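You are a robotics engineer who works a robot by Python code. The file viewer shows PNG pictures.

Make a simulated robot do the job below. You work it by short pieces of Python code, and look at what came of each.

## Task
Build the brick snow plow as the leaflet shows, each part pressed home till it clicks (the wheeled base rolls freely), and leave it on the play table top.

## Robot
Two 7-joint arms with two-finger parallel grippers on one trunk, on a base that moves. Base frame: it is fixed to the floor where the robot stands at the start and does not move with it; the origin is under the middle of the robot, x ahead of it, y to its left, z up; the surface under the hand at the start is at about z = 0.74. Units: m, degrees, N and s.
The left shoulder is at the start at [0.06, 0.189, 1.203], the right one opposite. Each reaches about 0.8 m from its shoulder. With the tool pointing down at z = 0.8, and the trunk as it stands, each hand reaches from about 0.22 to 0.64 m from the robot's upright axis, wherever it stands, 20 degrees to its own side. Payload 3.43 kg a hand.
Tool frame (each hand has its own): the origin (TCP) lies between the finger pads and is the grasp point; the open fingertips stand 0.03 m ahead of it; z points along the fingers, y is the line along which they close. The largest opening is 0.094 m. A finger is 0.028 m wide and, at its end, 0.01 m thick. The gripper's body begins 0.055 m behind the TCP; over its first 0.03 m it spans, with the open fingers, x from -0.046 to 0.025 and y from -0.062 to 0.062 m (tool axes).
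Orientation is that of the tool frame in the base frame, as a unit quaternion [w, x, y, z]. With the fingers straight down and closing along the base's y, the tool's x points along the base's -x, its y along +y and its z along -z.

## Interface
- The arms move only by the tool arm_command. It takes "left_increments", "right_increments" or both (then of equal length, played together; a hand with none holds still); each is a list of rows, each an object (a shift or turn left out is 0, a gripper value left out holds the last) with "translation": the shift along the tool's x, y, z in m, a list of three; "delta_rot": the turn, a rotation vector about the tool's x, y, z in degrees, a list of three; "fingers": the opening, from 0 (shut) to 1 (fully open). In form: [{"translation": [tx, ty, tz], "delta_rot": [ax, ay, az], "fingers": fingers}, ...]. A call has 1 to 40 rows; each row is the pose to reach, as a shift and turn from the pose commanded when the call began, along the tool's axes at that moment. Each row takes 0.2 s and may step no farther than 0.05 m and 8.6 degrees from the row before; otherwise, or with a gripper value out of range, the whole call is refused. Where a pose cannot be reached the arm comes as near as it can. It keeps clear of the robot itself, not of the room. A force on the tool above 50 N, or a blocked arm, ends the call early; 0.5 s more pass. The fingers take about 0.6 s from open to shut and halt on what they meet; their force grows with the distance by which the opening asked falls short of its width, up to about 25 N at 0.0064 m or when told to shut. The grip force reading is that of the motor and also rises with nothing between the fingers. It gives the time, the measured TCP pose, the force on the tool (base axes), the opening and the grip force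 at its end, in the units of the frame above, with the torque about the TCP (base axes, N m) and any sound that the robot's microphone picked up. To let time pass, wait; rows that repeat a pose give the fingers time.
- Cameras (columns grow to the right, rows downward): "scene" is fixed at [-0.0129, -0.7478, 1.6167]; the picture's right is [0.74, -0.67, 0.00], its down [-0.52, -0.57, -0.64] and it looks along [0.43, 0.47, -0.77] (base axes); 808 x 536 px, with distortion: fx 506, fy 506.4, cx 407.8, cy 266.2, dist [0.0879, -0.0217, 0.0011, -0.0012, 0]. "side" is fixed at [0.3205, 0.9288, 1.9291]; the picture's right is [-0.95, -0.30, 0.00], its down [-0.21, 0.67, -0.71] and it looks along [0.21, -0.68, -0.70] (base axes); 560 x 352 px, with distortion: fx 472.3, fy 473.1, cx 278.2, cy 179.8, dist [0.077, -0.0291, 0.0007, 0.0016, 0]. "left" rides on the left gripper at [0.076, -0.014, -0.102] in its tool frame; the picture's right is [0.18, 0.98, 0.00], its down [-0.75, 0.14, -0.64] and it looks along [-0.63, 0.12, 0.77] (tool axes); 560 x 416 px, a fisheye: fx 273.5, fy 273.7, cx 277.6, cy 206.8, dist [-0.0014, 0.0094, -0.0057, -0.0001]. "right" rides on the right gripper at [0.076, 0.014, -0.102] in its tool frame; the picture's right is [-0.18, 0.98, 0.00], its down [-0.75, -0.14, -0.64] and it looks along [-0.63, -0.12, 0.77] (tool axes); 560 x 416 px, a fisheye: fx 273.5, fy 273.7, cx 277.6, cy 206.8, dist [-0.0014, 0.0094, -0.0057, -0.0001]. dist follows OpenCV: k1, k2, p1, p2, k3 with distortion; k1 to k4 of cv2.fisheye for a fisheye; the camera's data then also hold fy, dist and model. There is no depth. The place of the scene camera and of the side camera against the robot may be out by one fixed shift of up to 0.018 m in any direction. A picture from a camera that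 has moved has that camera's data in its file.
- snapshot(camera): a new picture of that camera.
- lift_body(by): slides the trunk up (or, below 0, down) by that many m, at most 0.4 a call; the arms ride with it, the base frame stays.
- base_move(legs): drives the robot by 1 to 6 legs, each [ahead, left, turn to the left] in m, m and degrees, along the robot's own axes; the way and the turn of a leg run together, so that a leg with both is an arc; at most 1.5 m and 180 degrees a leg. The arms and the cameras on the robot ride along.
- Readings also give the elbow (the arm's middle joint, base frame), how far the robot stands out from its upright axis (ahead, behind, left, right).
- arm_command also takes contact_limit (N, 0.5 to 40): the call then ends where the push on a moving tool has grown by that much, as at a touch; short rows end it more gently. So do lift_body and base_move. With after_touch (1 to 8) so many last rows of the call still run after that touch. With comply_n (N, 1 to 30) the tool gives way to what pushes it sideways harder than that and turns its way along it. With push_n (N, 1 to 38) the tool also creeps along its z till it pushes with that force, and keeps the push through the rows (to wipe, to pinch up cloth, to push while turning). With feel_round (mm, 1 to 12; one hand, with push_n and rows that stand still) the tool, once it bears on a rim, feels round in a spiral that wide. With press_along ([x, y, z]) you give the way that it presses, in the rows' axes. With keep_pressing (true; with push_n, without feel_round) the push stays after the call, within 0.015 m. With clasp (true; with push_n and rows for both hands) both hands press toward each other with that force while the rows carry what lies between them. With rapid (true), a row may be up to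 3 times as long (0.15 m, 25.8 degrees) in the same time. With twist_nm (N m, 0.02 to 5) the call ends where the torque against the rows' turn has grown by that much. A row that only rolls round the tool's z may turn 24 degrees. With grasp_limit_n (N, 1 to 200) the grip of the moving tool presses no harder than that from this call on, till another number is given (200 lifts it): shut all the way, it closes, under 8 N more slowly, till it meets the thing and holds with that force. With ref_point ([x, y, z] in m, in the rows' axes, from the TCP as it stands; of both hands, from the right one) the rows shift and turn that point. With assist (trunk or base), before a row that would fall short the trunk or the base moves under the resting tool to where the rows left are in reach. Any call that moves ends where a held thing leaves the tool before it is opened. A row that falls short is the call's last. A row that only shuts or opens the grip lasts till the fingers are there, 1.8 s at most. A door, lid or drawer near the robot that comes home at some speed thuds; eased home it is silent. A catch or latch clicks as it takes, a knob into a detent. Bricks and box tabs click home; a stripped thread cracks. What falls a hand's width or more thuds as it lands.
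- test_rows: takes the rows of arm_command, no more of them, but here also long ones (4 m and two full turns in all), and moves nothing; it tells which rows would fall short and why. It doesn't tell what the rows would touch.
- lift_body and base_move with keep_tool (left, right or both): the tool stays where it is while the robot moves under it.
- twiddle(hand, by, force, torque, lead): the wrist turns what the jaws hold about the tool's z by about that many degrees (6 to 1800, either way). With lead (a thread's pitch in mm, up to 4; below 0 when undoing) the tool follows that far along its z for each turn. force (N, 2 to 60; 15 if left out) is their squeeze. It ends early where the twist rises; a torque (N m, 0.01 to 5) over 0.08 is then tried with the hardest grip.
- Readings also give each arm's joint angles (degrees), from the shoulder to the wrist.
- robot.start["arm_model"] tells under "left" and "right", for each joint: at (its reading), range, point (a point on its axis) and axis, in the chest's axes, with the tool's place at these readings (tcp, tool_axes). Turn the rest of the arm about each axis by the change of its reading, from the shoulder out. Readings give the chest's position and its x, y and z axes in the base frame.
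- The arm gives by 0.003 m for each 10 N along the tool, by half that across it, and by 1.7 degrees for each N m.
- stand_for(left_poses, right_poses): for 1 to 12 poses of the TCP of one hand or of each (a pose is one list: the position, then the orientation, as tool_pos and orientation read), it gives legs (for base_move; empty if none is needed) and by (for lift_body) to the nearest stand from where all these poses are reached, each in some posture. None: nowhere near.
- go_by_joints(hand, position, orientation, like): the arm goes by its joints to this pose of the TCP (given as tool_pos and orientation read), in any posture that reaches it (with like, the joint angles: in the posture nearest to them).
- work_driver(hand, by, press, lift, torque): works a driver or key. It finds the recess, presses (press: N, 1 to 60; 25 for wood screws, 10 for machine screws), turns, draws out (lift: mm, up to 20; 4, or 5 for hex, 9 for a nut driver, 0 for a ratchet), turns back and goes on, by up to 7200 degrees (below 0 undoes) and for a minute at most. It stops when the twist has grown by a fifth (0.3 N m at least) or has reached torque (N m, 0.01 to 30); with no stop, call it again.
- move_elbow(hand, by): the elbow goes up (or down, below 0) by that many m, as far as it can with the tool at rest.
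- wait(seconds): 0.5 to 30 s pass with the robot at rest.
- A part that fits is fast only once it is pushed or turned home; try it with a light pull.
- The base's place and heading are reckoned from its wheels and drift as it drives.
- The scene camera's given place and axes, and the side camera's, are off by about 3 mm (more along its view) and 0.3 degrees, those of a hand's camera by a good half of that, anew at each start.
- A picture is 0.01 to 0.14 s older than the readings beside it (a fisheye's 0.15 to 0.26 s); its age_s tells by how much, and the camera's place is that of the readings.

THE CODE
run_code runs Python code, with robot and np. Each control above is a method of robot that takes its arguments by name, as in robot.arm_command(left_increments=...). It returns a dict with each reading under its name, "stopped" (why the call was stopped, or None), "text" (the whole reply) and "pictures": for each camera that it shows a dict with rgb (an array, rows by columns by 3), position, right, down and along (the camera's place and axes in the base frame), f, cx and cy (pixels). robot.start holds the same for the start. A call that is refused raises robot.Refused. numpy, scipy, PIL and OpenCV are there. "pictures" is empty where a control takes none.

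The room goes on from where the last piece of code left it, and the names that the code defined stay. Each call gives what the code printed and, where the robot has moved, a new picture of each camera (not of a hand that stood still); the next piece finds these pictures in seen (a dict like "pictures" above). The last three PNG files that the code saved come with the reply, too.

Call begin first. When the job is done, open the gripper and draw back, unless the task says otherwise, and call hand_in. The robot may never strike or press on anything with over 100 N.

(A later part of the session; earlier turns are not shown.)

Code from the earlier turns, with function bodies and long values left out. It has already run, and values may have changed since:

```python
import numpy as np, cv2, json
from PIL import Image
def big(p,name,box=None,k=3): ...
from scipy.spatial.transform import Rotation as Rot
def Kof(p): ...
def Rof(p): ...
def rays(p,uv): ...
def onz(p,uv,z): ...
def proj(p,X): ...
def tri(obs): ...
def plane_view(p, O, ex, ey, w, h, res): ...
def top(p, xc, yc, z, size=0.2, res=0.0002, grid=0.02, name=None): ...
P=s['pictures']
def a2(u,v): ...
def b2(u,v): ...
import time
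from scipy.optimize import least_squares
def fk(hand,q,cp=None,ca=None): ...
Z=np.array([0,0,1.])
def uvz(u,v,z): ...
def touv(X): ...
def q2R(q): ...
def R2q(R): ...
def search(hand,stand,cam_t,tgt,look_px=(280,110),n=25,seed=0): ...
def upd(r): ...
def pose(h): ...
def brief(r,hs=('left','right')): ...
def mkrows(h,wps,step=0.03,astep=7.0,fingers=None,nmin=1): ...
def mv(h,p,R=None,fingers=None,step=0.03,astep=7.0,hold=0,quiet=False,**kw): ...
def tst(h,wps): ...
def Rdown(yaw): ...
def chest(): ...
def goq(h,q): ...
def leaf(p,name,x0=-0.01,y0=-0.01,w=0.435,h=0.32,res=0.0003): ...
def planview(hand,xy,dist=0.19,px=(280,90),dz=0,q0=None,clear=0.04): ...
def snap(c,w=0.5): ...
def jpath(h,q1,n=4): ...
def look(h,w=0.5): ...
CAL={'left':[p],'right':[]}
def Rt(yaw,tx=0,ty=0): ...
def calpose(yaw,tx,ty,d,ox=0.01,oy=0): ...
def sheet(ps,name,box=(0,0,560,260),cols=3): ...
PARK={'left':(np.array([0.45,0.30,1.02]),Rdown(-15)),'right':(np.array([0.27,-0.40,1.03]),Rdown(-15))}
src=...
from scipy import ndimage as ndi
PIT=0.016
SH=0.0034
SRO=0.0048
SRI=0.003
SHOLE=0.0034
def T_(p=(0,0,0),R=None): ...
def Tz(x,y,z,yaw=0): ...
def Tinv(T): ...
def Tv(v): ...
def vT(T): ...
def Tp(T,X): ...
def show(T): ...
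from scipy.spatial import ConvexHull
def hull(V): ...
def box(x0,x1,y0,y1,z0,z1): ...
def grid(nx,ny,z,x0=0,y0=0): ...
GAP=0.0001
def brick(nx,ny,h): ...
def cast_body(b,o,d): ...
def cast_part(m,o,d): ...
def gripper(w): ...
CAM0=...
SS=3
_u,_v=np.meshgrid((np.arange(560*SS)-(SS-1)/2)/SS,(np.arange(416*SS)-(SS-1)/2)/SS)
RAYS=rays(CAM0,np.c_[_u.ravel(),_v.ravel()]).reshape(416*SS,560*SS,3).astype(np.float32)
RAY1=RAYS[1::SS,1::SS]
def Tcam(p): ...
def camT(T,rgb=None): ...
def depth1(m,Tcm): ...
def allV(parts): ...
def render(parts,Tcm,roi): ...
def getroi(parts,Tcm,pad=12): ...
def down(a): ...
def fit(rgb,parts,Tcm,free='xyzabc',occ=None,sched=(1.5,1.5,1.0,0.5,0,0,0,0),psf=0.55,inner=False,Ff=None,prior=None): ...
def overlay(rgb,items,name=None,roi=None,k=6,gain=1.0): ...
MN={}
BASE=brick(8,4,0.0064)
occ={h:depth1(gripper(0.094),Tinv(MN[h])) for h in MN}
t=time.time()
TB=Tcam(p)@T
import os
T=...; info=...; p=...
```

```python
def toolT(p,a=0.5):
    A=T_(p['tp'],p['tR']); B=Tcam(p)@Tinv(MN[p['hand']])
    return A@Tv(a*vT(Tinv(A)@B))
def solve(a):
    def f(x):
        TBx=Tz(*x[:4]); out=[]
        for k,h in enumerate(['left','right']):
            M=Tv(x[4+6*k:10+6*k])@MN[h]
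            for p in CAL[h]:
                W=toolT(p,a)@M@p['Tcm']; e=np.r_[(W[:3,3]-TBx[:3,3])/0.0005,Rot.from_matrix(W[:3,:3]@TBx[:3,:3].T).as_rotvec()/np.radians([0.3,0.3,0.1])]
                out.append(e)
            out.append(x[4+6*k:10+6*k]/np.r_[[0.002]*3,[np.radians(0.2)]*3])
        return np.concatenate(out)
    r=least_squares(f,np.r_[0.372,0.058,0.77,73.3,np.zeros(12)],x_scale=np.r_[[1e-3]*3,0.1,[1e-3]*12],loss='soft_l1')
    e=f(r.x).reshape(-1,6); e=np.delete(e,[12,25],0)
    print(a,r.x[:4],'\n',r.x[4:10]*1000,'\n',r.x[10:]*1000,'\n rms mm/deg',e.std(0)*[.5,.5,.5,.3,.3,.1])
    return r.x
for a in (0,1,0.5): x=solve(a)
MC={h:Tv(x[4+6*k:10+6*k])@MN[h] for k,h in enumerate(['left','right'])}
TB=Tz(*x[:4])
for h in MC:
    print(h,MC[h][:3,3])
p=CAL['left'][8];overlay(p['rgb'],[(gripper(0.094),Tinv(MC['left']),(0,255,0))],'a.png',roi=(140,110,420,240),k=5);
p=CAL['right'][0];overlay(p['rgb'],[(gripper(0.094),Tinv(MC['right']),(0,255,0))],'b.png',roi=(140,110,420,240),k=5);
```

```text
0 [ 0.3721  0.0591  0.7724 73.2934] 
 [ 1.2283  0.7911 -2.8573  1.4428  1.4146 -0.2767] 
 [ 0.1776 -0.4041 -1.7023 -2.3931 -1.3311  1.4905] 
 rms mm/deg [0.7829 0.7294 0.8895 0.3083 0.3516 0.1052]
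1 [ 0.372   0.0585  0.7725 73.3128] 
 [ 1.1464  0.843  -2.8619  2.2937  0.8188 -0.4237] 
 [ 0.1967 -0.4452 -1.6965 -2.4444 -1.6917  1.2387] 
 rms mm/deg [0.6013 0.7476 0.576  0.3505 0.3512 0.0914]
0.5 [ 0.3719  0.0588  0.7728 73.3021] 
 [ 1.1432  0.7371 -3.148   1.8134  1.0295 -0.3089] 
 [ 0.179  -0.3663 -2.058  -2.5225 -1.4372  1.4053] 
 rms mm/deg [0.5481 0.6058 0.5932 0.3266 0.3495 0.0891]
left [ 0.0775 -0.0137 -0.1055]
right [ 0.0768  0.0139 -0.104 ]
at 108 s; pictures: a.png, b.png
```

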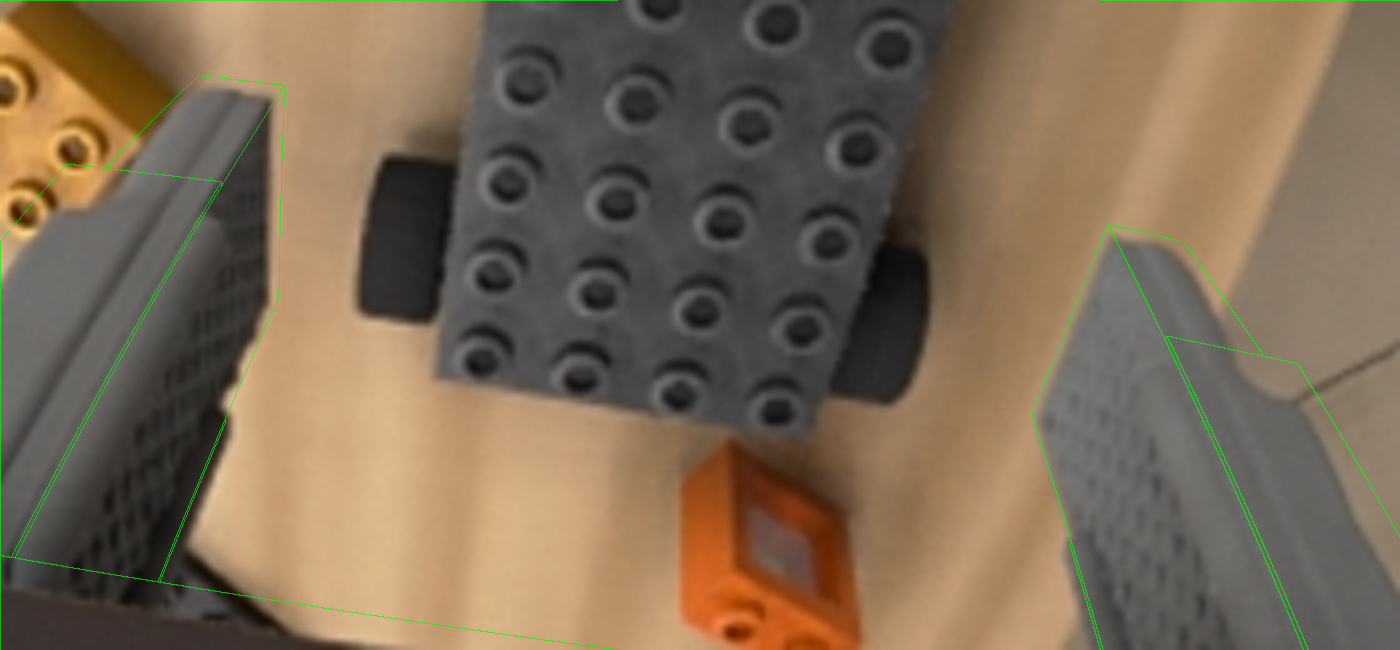

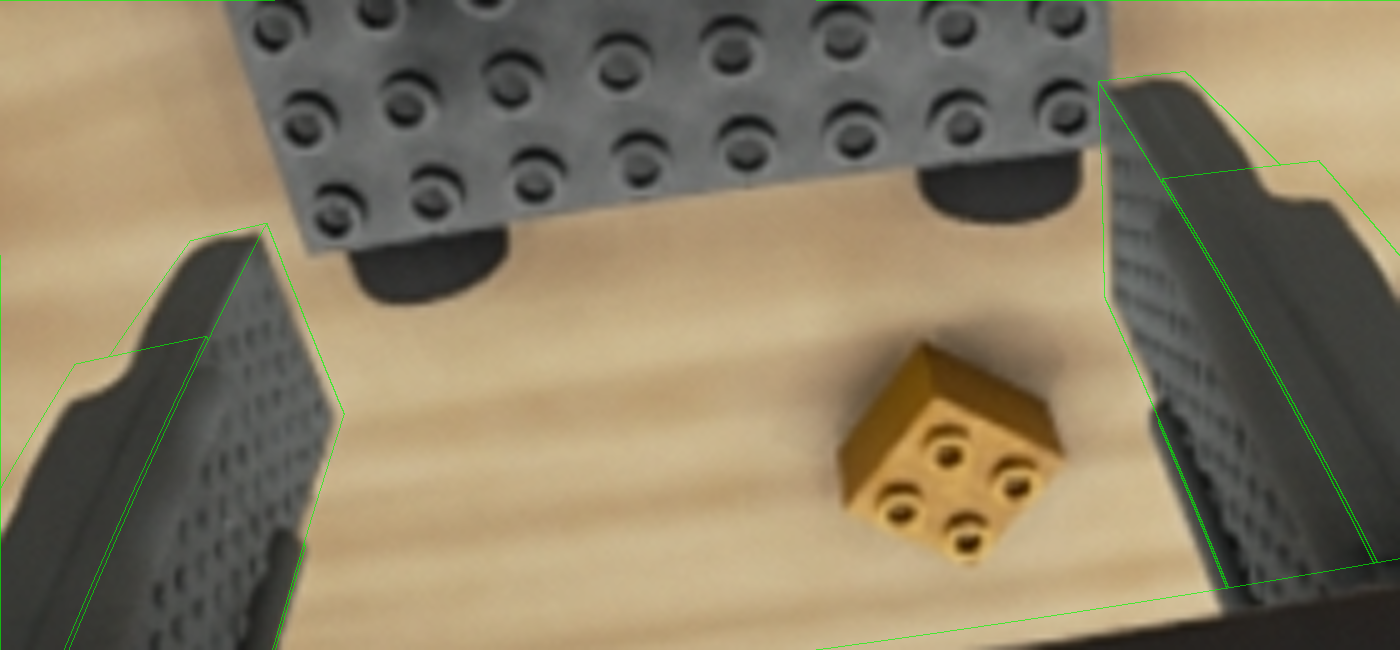

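```python
CMD={}
def measT(h): return T_(*pose(h))
def resync(h): CMD[h]=measT(h)
for h in ('left','right'): resync(h)
def rowsT(h,wps,step=0.03,astep=7.0,fingers=None,nmin=1):
    T0=CMD[h]; rows=[]; A=T0
    for B in wps:
        rv=Rot.from_matrix(A[:3,:3].T@B[:3,:3]).as_rotvec(); dp=B[:3,3]-A[:3,3]
        n=max(nmin,int(np.ceil(np.linalg.norm(dp)/step)),int(np.ceil(np.degrees(np.linalg.norm(rv))/astep)))
        for i in range(1,n+1):
            v=vT(Tinv(T0)@T_(A[:3,3]+dp*i/n,A[:3,:3]@Rot.from_rotvec(rv*i/n).as_matrix()))
            row={'translation':[float(x) for x in v[:3]],'delta_rot':[float(x) for x in np.degrees(v[3:])]}
            if fingers is not None: row['fingers']=float(fingers)
            rows.append(row)
        A=B
    return rows
LOG=[]
def go(h,T,fingers=None,step=0.03,astep=7.0,hold=0,quiet=True,blend=0.3,nmin=1,**kw):
    wps=T if isinstance(T,list) else [T]
    rows=rowsT(h,wps,step,astep,fingers,nmin); rows+=[rows[-1]]*hold
    r=upd(robot.arm_command(**{h+'_increments':rows},**kw)); LOG.append(r['text'])
    e=vT(Tinv(wps[-1])@measT(h)); bad=np.linalg.norm(e[:3])>0.004 or np.linalg.norm(e[3:])>np.radians(1.5)
    if r['stopped'] or 'push_n' in kw: resync(h)
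    elif bad: CMD[h]=wps[-1].copy(); print('OFF',h,(e[:3]*1000).round(1),np.degrees(e[3:]).round(1))
    else: CMD[h]=wps[-1]@Tv(e*blend)
    extra=[l for l in r['text'].split('\n') if not l.startswith(('left_','right_','chest','clock','stands out','trunk travel','robot x')) and 'joints allow' not in l]
    if not quiet or r['stopped'] or bad or extra: brief(r,[h])
    return r
def shift(T,d): T=T.copy(); T[:3,3]+=d; return T
def rel(h,d,**kw): kw.setdefault('blend',0); return go(h,shift(CMD[h],d),**kw)
def grip(h,f,**kw): return go(h,CMD[h],fingers=f,blend=0,**kw)
def TD(x,y,z,yaw): return T_((x,y,z),Rdown(yaw))
go('right',[TD(0.40,-0.04,0.9,-15),TD(0.435,-0.04,0.80,-15)],fingers=0,hold=2,quiet=False)
TOUCH={}
r=rel('right',[0,0,-0.045],step=0.002,contact_limit=2.0)
r=upd(robot.wait(seconds=0.6)); brief(r,['right'])
p=look('right'); TOUCH['right']=p; print(show(toolT(p)))
big(p,'a.png',(140,40,480,240),4)
```

```text
t 112.4 stopped None
  right [0.4345, -0.0397, 0.8013] [0.0, 0.131, 0.991, -0.005] F [-0.3, -0.5, 0.0] T [-0.01, 0.01, 0.0] w 0.0 g 18.9
  > right joints allow a turn about the tool's z of: [130.0, -210.0]
t 116.5 stopped stopped in row 18 (right hand): the force on the tool changed by as much as was asked; the commanded pose now lies on the row's line, as far along as the tool got
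  right [0.4335, -0.042, 0.7693] [0.0, 0.131, 0.991, -0.004] F [-0.8, -0.8, 0.1] T [0.01, -0.01, 0.01] w 0.0 g 18.7
  > right joints allow a turn about the tool's z of: [130.0, -210.0]
  > stopped in row 18 (right hand): the force on the tool changed by as much as was asked; the commanded pose now lies on the row's line, as far along as the tool got
t 117.1 stopped None
  right [0.4345, -0.0416, 0.7699] [0.0, 0.131, 0.991, -0.004] F [0.2, 0.4, -0.6] T [0.02, 0.0, 0.02] w 0.0 g 18.9
mm [434.5  -41.38 770.25] yaw 164.91 pitch 0.04 roll -179.57
at 118 s; pictures: scene, right, side, a.png
```

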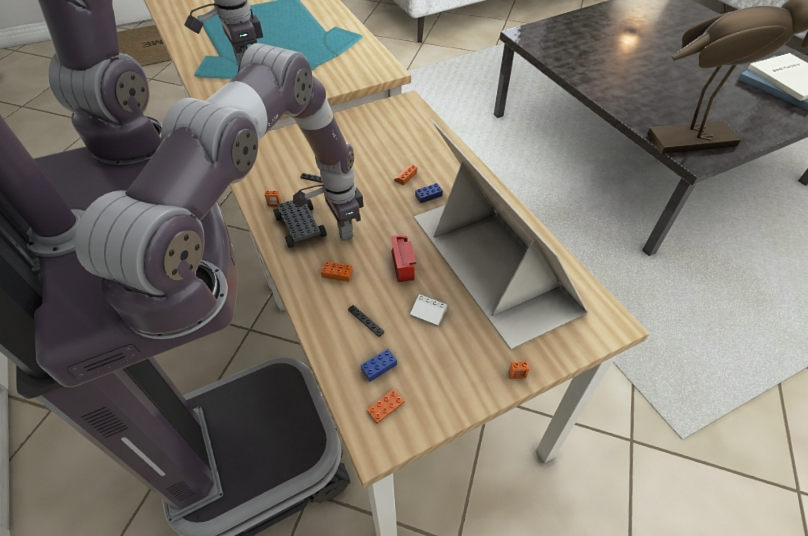

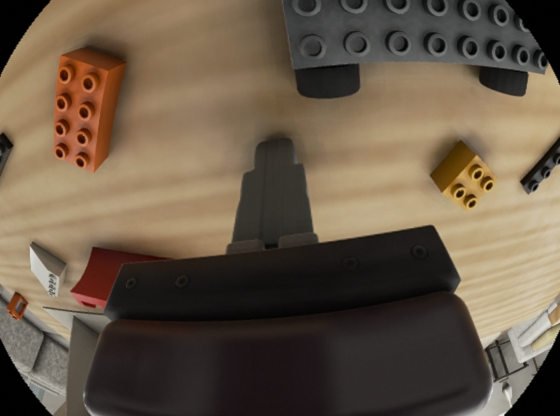

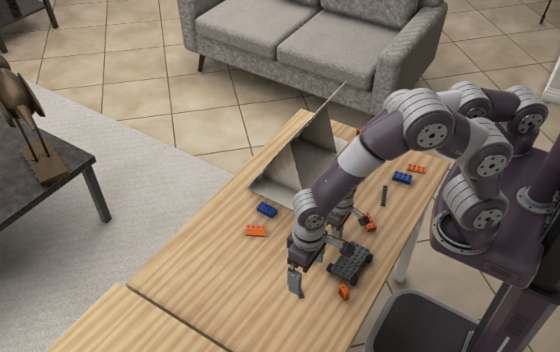

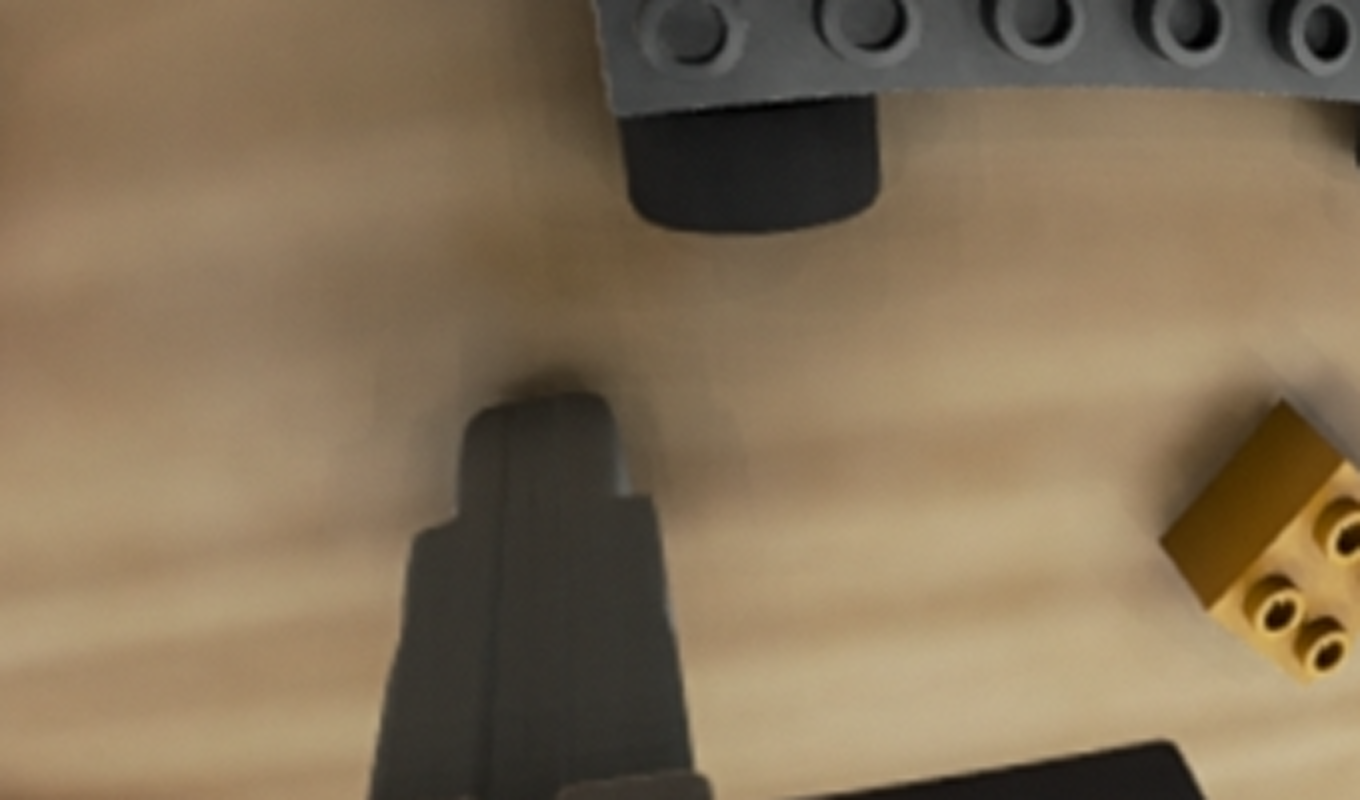

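```python
for i in range(3):
    r=rel('right',[0,0,-0.0008],hold=3); print(r['right_tool_pos'],r['right_contact_force'])
p=look('right'); TOUCH['right']=p; print(show(toolT(p)))
rel('right',[0,0,0.03])
def camW(p): return toolT(p)@MC[p['hand']]
_oc={}
def occl(p):
    k=(p['hand'],round(p['w'],3))
    if k not in _oc: _oc[k]=depth1(gripper(p['w']),Tinv(MC[p['hand']]))
    return _oc[k]
def cam(p): return camT(camW(p),p['rgb'])
B24=brick(4,2,0.0192); B22=brick(2,2,0.0192)
c=cam(p); S=onz(c,[(66,74),(88,78),(61,150),(82,160)],0.7626); print(S)
d=S[2]-S[0]; T0=Tz(*S.mean(0)[:2],0.7592,np.degrees(np.arctan2(d[1],d[0])))
T,info=fit(p['rgb'],B24,Tinv(camW(p))@T0,'xyzc',occl(p),sched=(2,2,1,1,0.5,0,0,0)); print(info['q'],show(camW(p)@T))
overlay(p['rgb'],[(B24,T,(0,255,0))],'a.png',k=8)
T,info=fit(p['rgb'],BASE,Tinv(camW(p))@TB,'xyzc',occl(p),sched=(2,2,1,1,0.5,0,0,0)); print(info['q'],show(camW(p)@T))
overlay(p['rgb'],[(BASE,T,(0,255,0))],'b.png',k=5);
```

```text
[0.4346, -0.0415, 0.7699] [-0.1, -0.7, -0.2]
[0.4346, -0.0415, 0.7698] [-1.4, 0.9, 2.2]
[0.4346, -0.0415, 0.7698] [-2.2, -1.1, 6.0]
mm [434.6  -41.4  770.17] yaw 164.97 pitch 0.03 roll -179.61
[[ 0.33   -0.1039  0.7626]
 [ 0.3404 -0.094   0.7626]
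 [ 0.3576 -0.1412  0.7626]
 [ 0.3708 -0.1323  0.7626]]
0.651 mm [ 350.   -119.03  760.29] yaw -53.97 pitch 0.00 roll -0.00
0.681 mm [372.27  58.68 773.12] yaw 73.44 pitch 0.00 roll -0.00
at 122 s; pictures: scene, right, side, a.png, b.png
```

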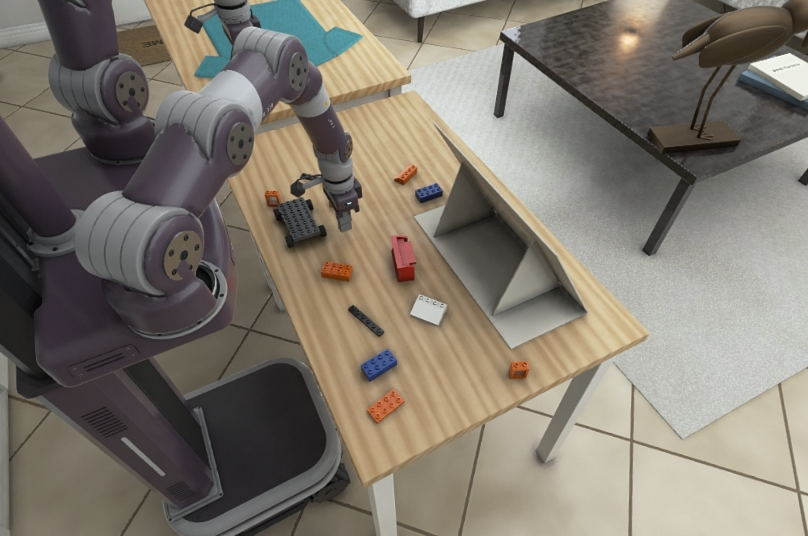

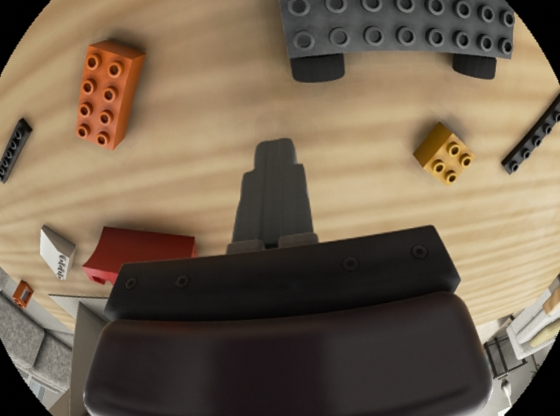

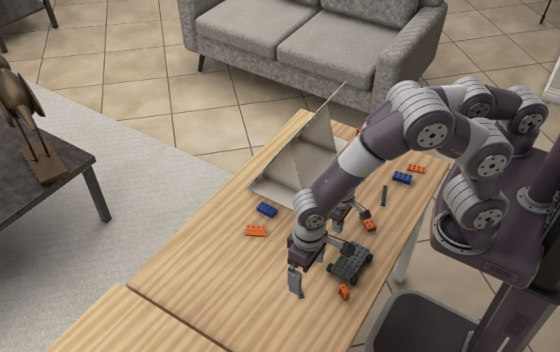

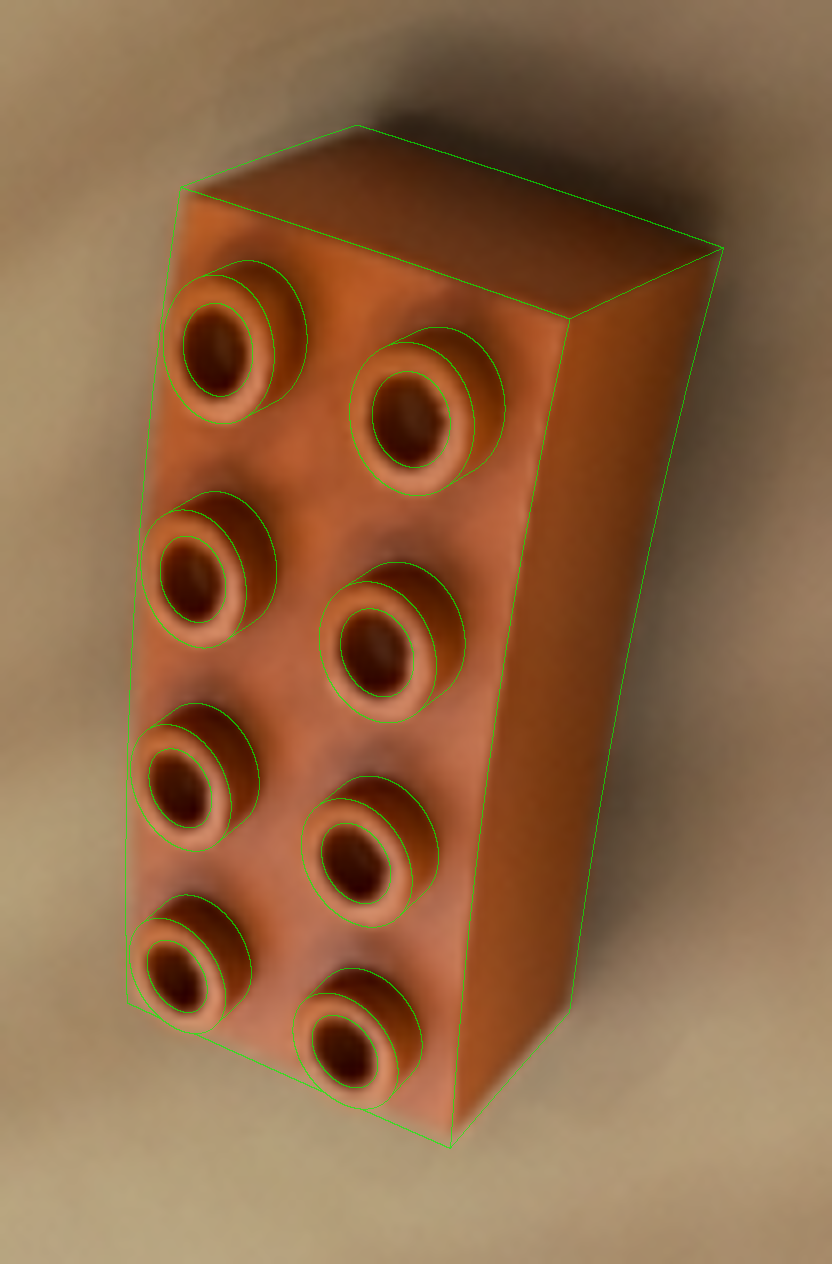

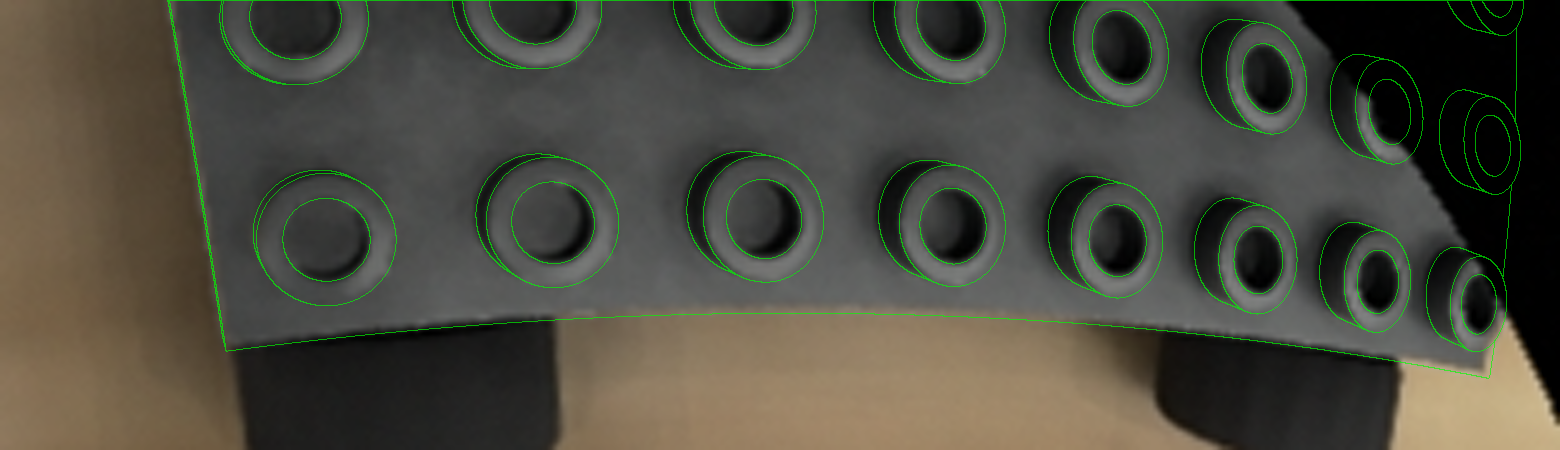

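```python
for h in MC: MC[h][2,3]+=0.001
_oc.clear(); TB[2,3]=0.772; ZT=0.740
SV={}
go('right',TD(0.43,-0.06,0.87,-15),fingers=1)
go('right',T_([0.44,-0.17,0.85],Rt(-30,0,-25))); SV['bl1']=look('right')
go('right',TD(0.48,-0.18,0.87,-15)); SV['bl2']=look('right')
go('right',T_([0.47,-0.13,0.85],Rt(-110,0,-20))); SV['bl3']=look('right')
big(SV['bl1'],'a.png',(130,0,430,230),4);big(SV['bl2'],'b.png',(130,0,430,230),4);big(SV['bl3'],'c.png',(130,0,430,230),4)
```

```text
at 131 s; pictures: scene, right, side, a.png, b.png, c.png
```

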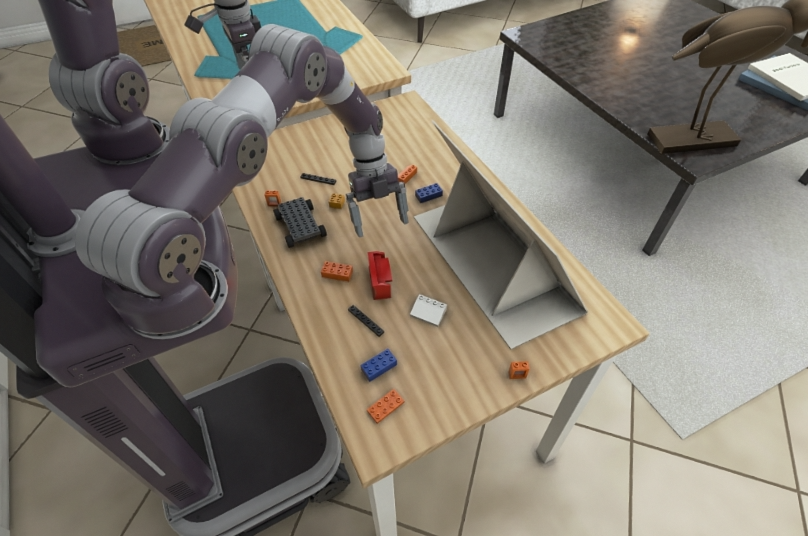

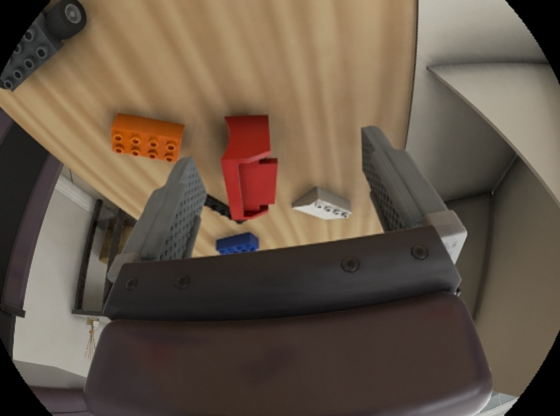

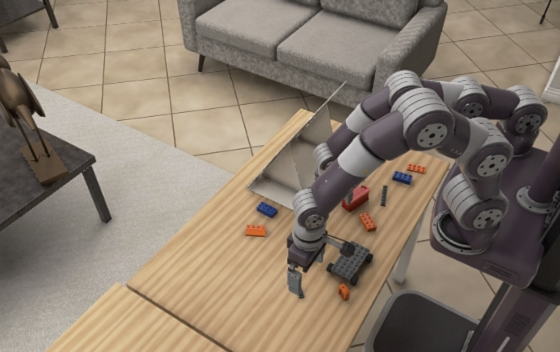

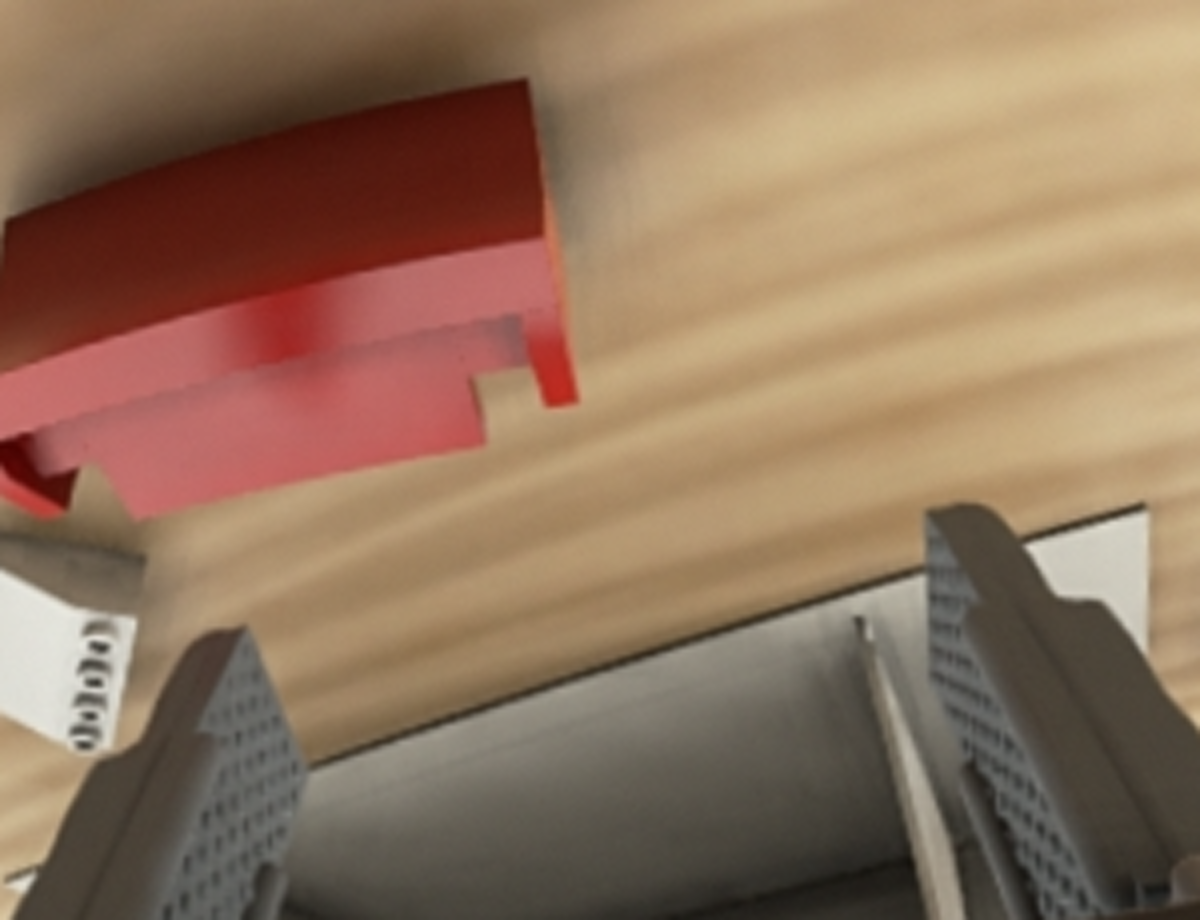

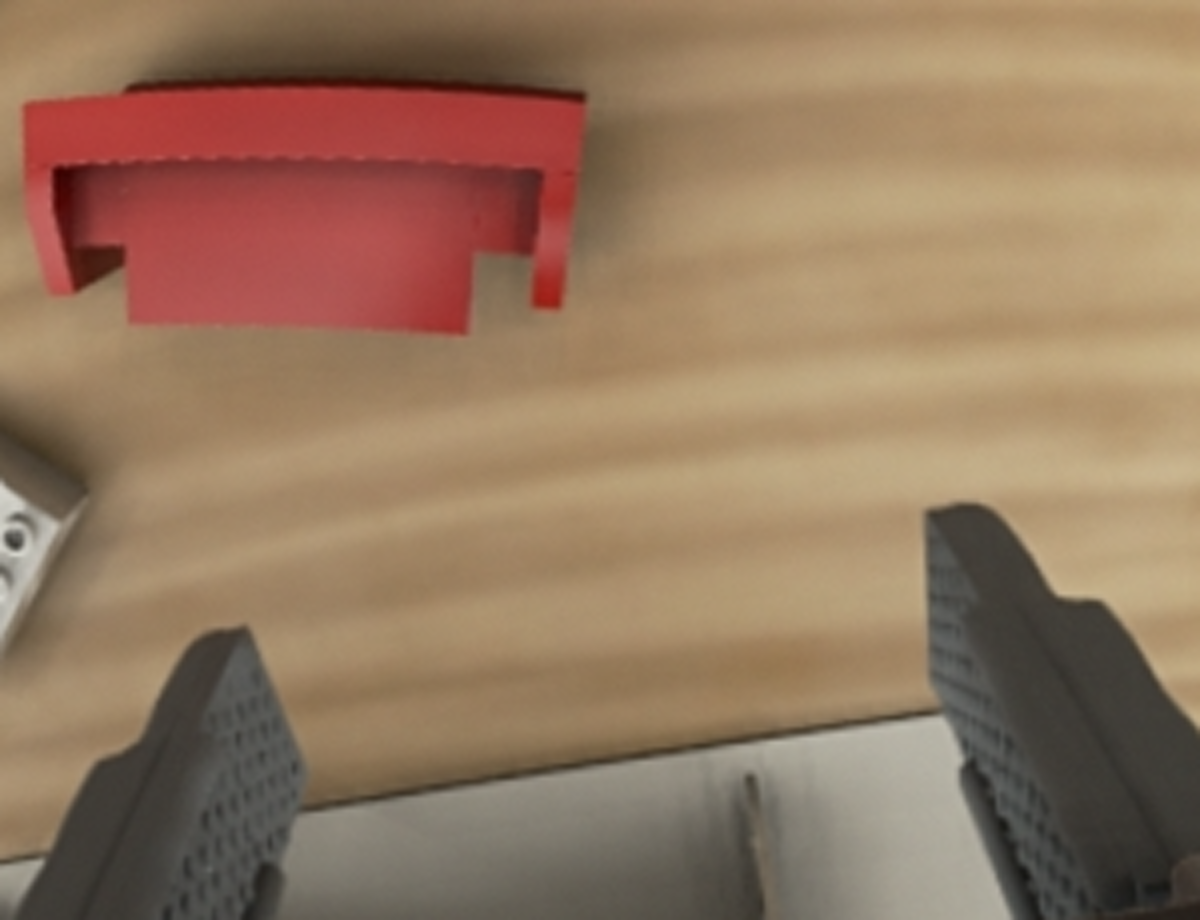

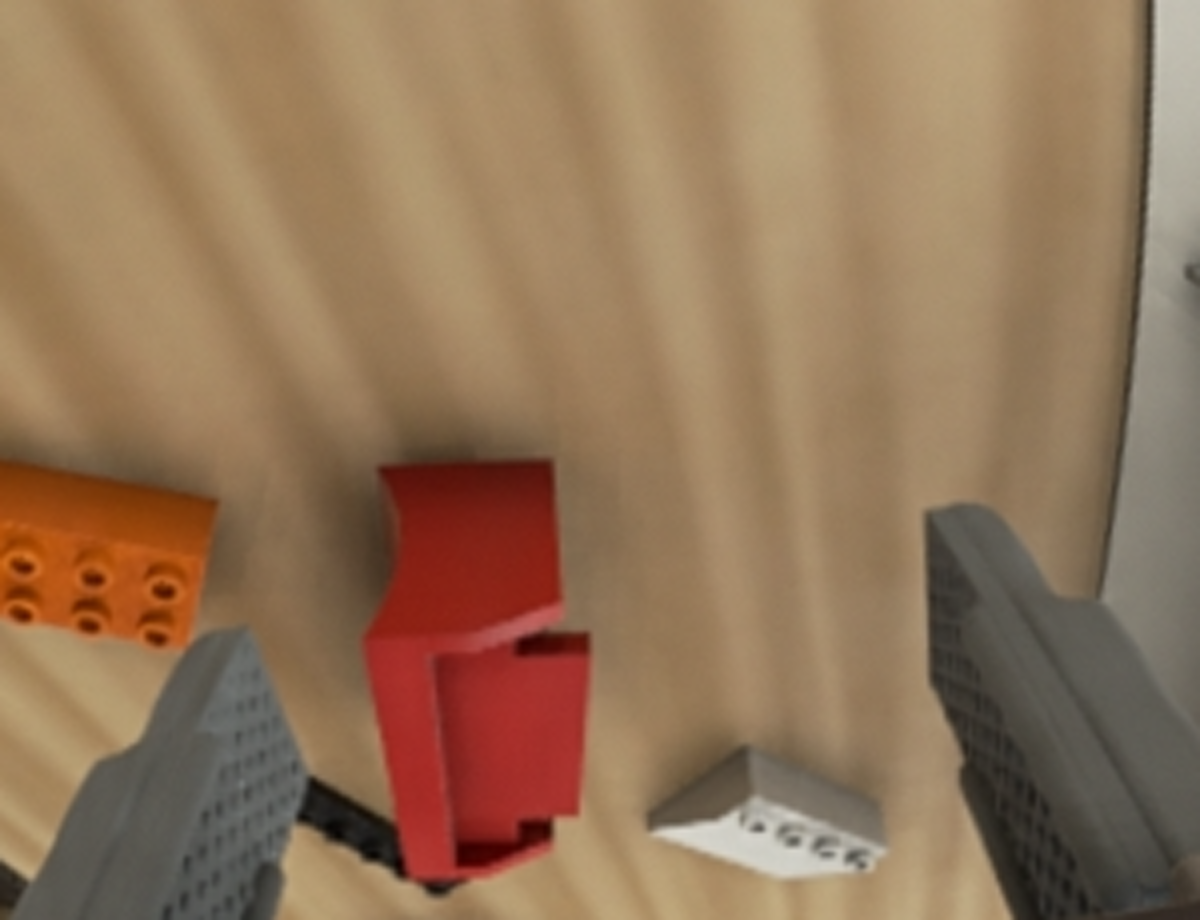

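```python
for t in LOG[-5:]: print([l for l in t.split('\n') if l.startswith(('clock','right_tool','right_contact')) or not l.startswith(('left_','right_','chest','stands','trunk','robot'))])
ims=[top(cam(p),0.44,-0.19,0.741,(0.25,0.25),0.0005,0.05) for p in (TOUCH['right'],SV['bl1'],SV['bl2'],SV['bl3'])]
ims+=[top(p,0.44,-0.19,0.735,(0.25,0.25),0.0005,0.05) for p in (P['scene'],seen['scene'])]
Image.fromarray(np.vstack([np.hstack(ims[:3]),np.hstack(ims[3:])])).save('a.png')
d=np.abs(seen['scene']['rgb'].astype(int)-P['scene']['rgb']).max(2).clip(0,255).astype(np.uint8)
big(d,'b.png',(220,90,660,490),2)
```

```text
['clock: 121.5', 'right_tool_pos: [0.4336, -0.0412, 0.7982]', 'right_contact_force: [-1.6, -0.2, -0.1]', "right joints allow a turn about the tool's z of: [130.0, -210.0]"]
['clock: 122.7', 'right_tool_pos: [0.4303, -0.0584, 0.8718]', 'right_contact_force: [0.7, 0.7, 0.2]', "right joints allow a turn about the tool's z of: [130.0, -210.0]"]
['clock: 124.4', 'right_tool_pos: [0.442, -0.1695, 0.8498]', 'right_contact_force: [-0.5, -0.5, 0.6]', "right joints allow a turn about the tool's z of: [80.0, -340.0]"]
['clock: 126.4', 'right_tool_pos: [0.4797, -0.179, 0.8703]', 'right_contact_force: [0.2, -0.3, 0.3]', "right joints allow a turn about the tool's z of: [150.0, -190.0]"]
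['clock: 130.0', 'right_tool_pos: [0.4717, -0.1301, 0.851]', 'right_contact_force: [-0.1, 0.3, -0.1]', "right joints allow a turn about the tool's z of: [20.0, -310.0]"]
at 131 s; pictures: a.png, b.png
```

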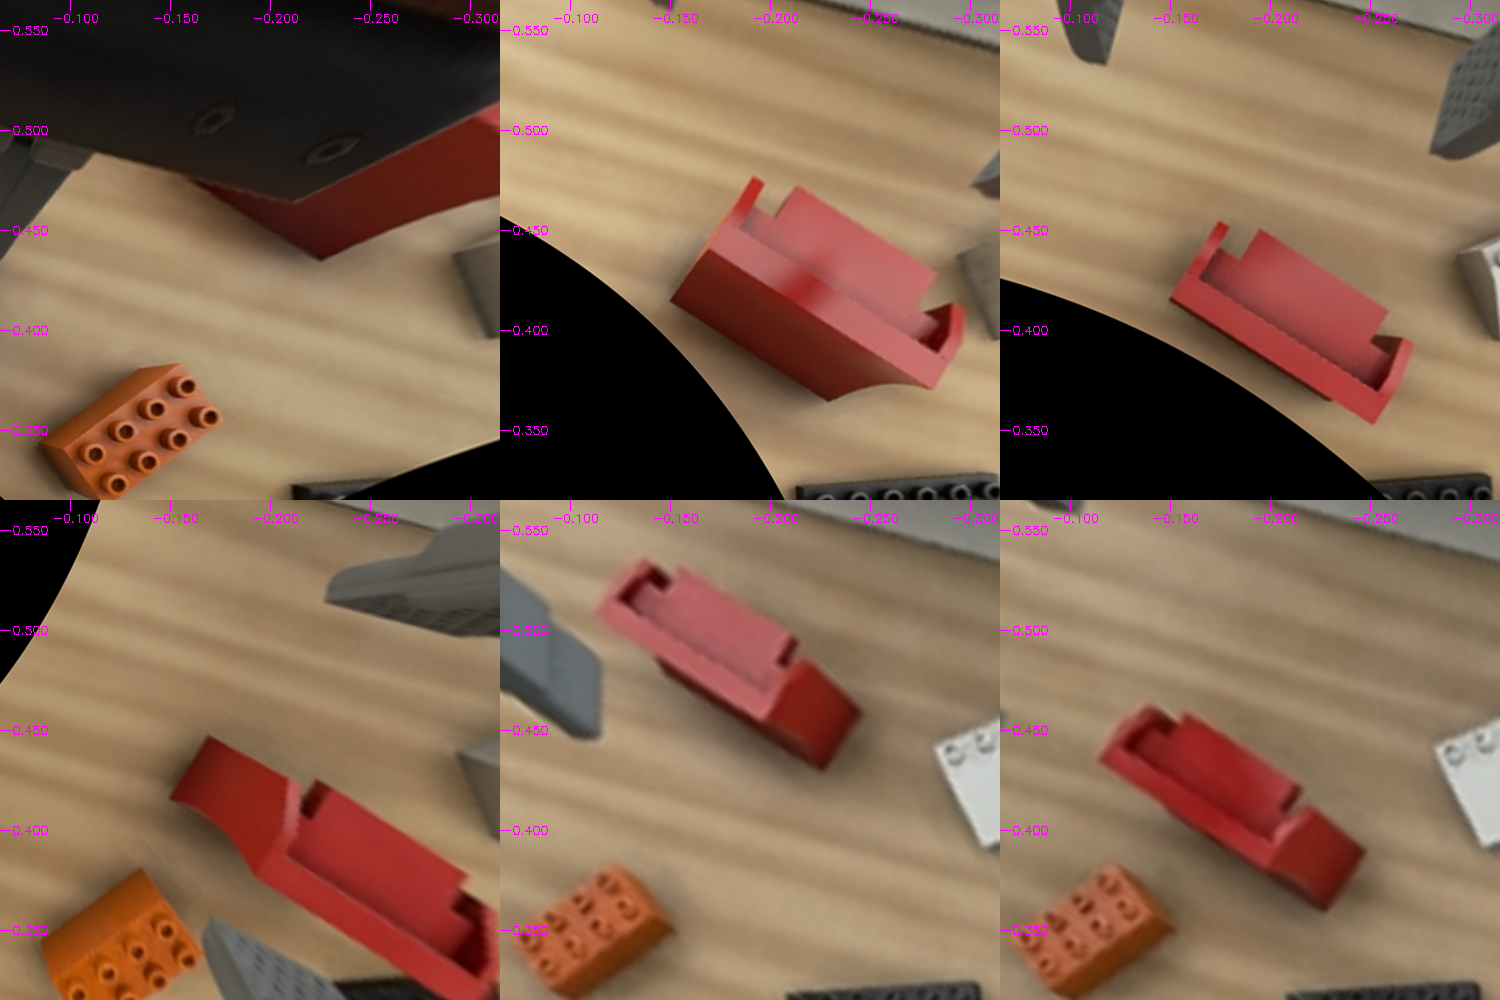

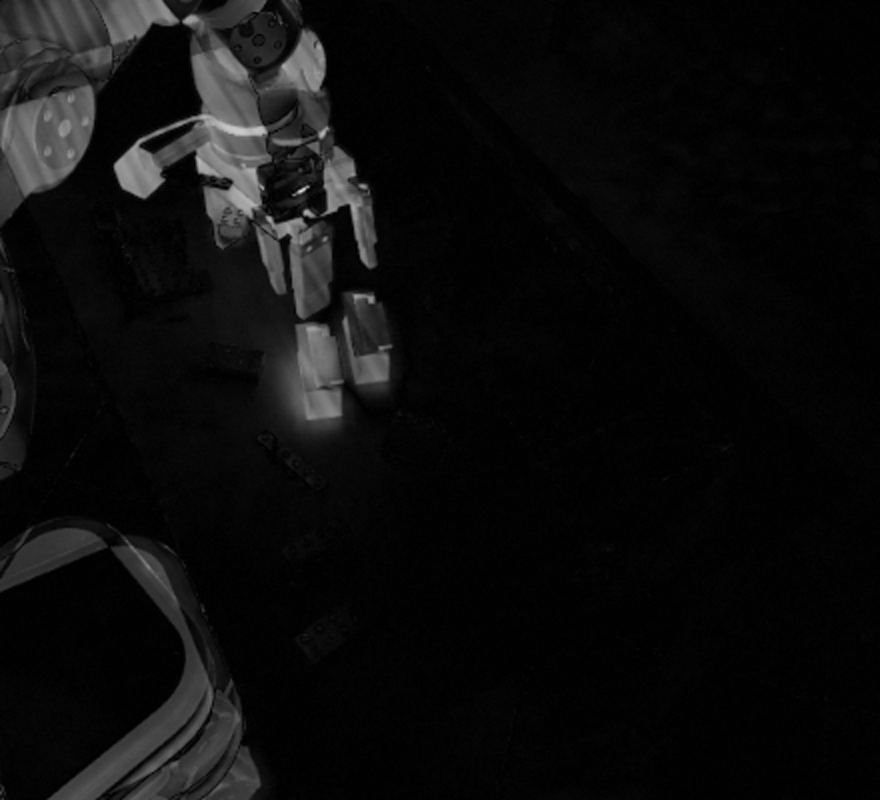

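```python
def cp_(u,v): return (130+(u-1.5)/4,(v-1.5)/4)
c1,c2,c3=[cam(SV[k]) for k in('bl1','bl2','bl3')]
pts={'fb+':[(c1,527,80),(c3,380,467)],'ft+':[(c1,545,238),(c2,586,102),(c3,366,637)],'ft-':[(c2,24,104),(c3,405,877)],
'mr+':[(c1,485,442),(c2,468,334),(c3,590,651)],'mr-':[(c1,135,520),(c2,128,322),(c3,579,813)],'ck+':[(c1,578,402),(c2,562,308),(c3,563,603)],
'lip+':[(c1,522,315),(c2,541,172),(c3,434,655)],'lip-':[(c2,54,168),(c3,457,868)],'notch+':[(c1,474,376),(c2,474,251),(c3,517,656)]}
W={}
for k,o in pts.items():
    W[k],e=tri([(c,cp_(u,v)) for c,u,v in o]); print(k,W[k],e)
W['rb+']=onz(c3,cp_(552,460),0.74)[0]; W['fb-']=onz(c1,cp_(7,220),0.74)[0]
ey=W['ft+']-W['ft-']+W['mr+']-W['mr-']; ey[2]=0; ey/=np.linalg.norm(ey); ex=-np.cross(ey,Z)
O=(W['mr+']+W['mr-'])/2; O[2]=0.74
for k in W: print(k,np.round(1000*np.array([(W[k]-O)@ex,(W[k]-O)@ey,(W[k]-O)[2]]),1))
# mount bottom
d=rays(c3,cp_(589,633))[0];o=c3['position']; X=o+d*((0.032-(o-O)@ey)/(d@ey)); print('mount bottom',(X-O)@ex,X[2]-0.74)
print(O,np.degrees(np.arctan2(ex[1],ex[0])))
go('right',T_([0.455,-0.205,0.86],Rt(-120,0,0))); 
big(SV['bl3'],'a.png',(210,105,300,230),10)
```

```text
fb+ [ 0.4156 -0.1504  0.7397] [0.0002, 0.0002]
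ft+ [ 0.4158 -0.1497  0.789 ] [0.0004, 0.0009, 0.0007]
ft- [ 0.3643 -0.2291  0.7889] [0.0005, 0.0005]
mr+ [ 0.4437 -0.1865  0.7808] [0.0004, 0.0005, 0.0002]
mr- [ 0.4098 -0.2399  0.781 ] [0.0007, 0.0006, 0.0005]
ck+ [ 0.4469 -0.1696  0.7818] [0.0004, 0.0007, 0.0006]
lip+ [ 0.4232 -0.1609  0.7892] [0.0001, 0.0007, 0.0007]
lip- [ 0.3782 -0.2312  0.7896] [0.0005, 0.0005]
notch+ [ 0.4312 -0.1778  0.7818] [0.0003, 0.0007, 0.0007]
fb+ [43.4 46.8 -0.3]
ft+ [43.5 47.5 49. ]
ft- [ 43.9 -47.1  48.9]
mr+ [ 0.2 31.6 40.8]
mr- [ -0.2 -31.6  41. ]
ck+ [ 6.5 47.6 41.8]
lip+ [31.2 42.1 49.2]
lip- [ 31.  -41.4  49.6]
notch+ [15.4 32.1 41.8]
rb+ [ 6.3 47.5  0. ]
fb- [ 43.3 -47.2   0. ]
mount bottom -8.980576850465074e-05 0.03630091909161748
[ 0.4267 -0.2132  0.74  ] 147.26490217761977
at 132 s; pictures: scene, right, side, a.png
```

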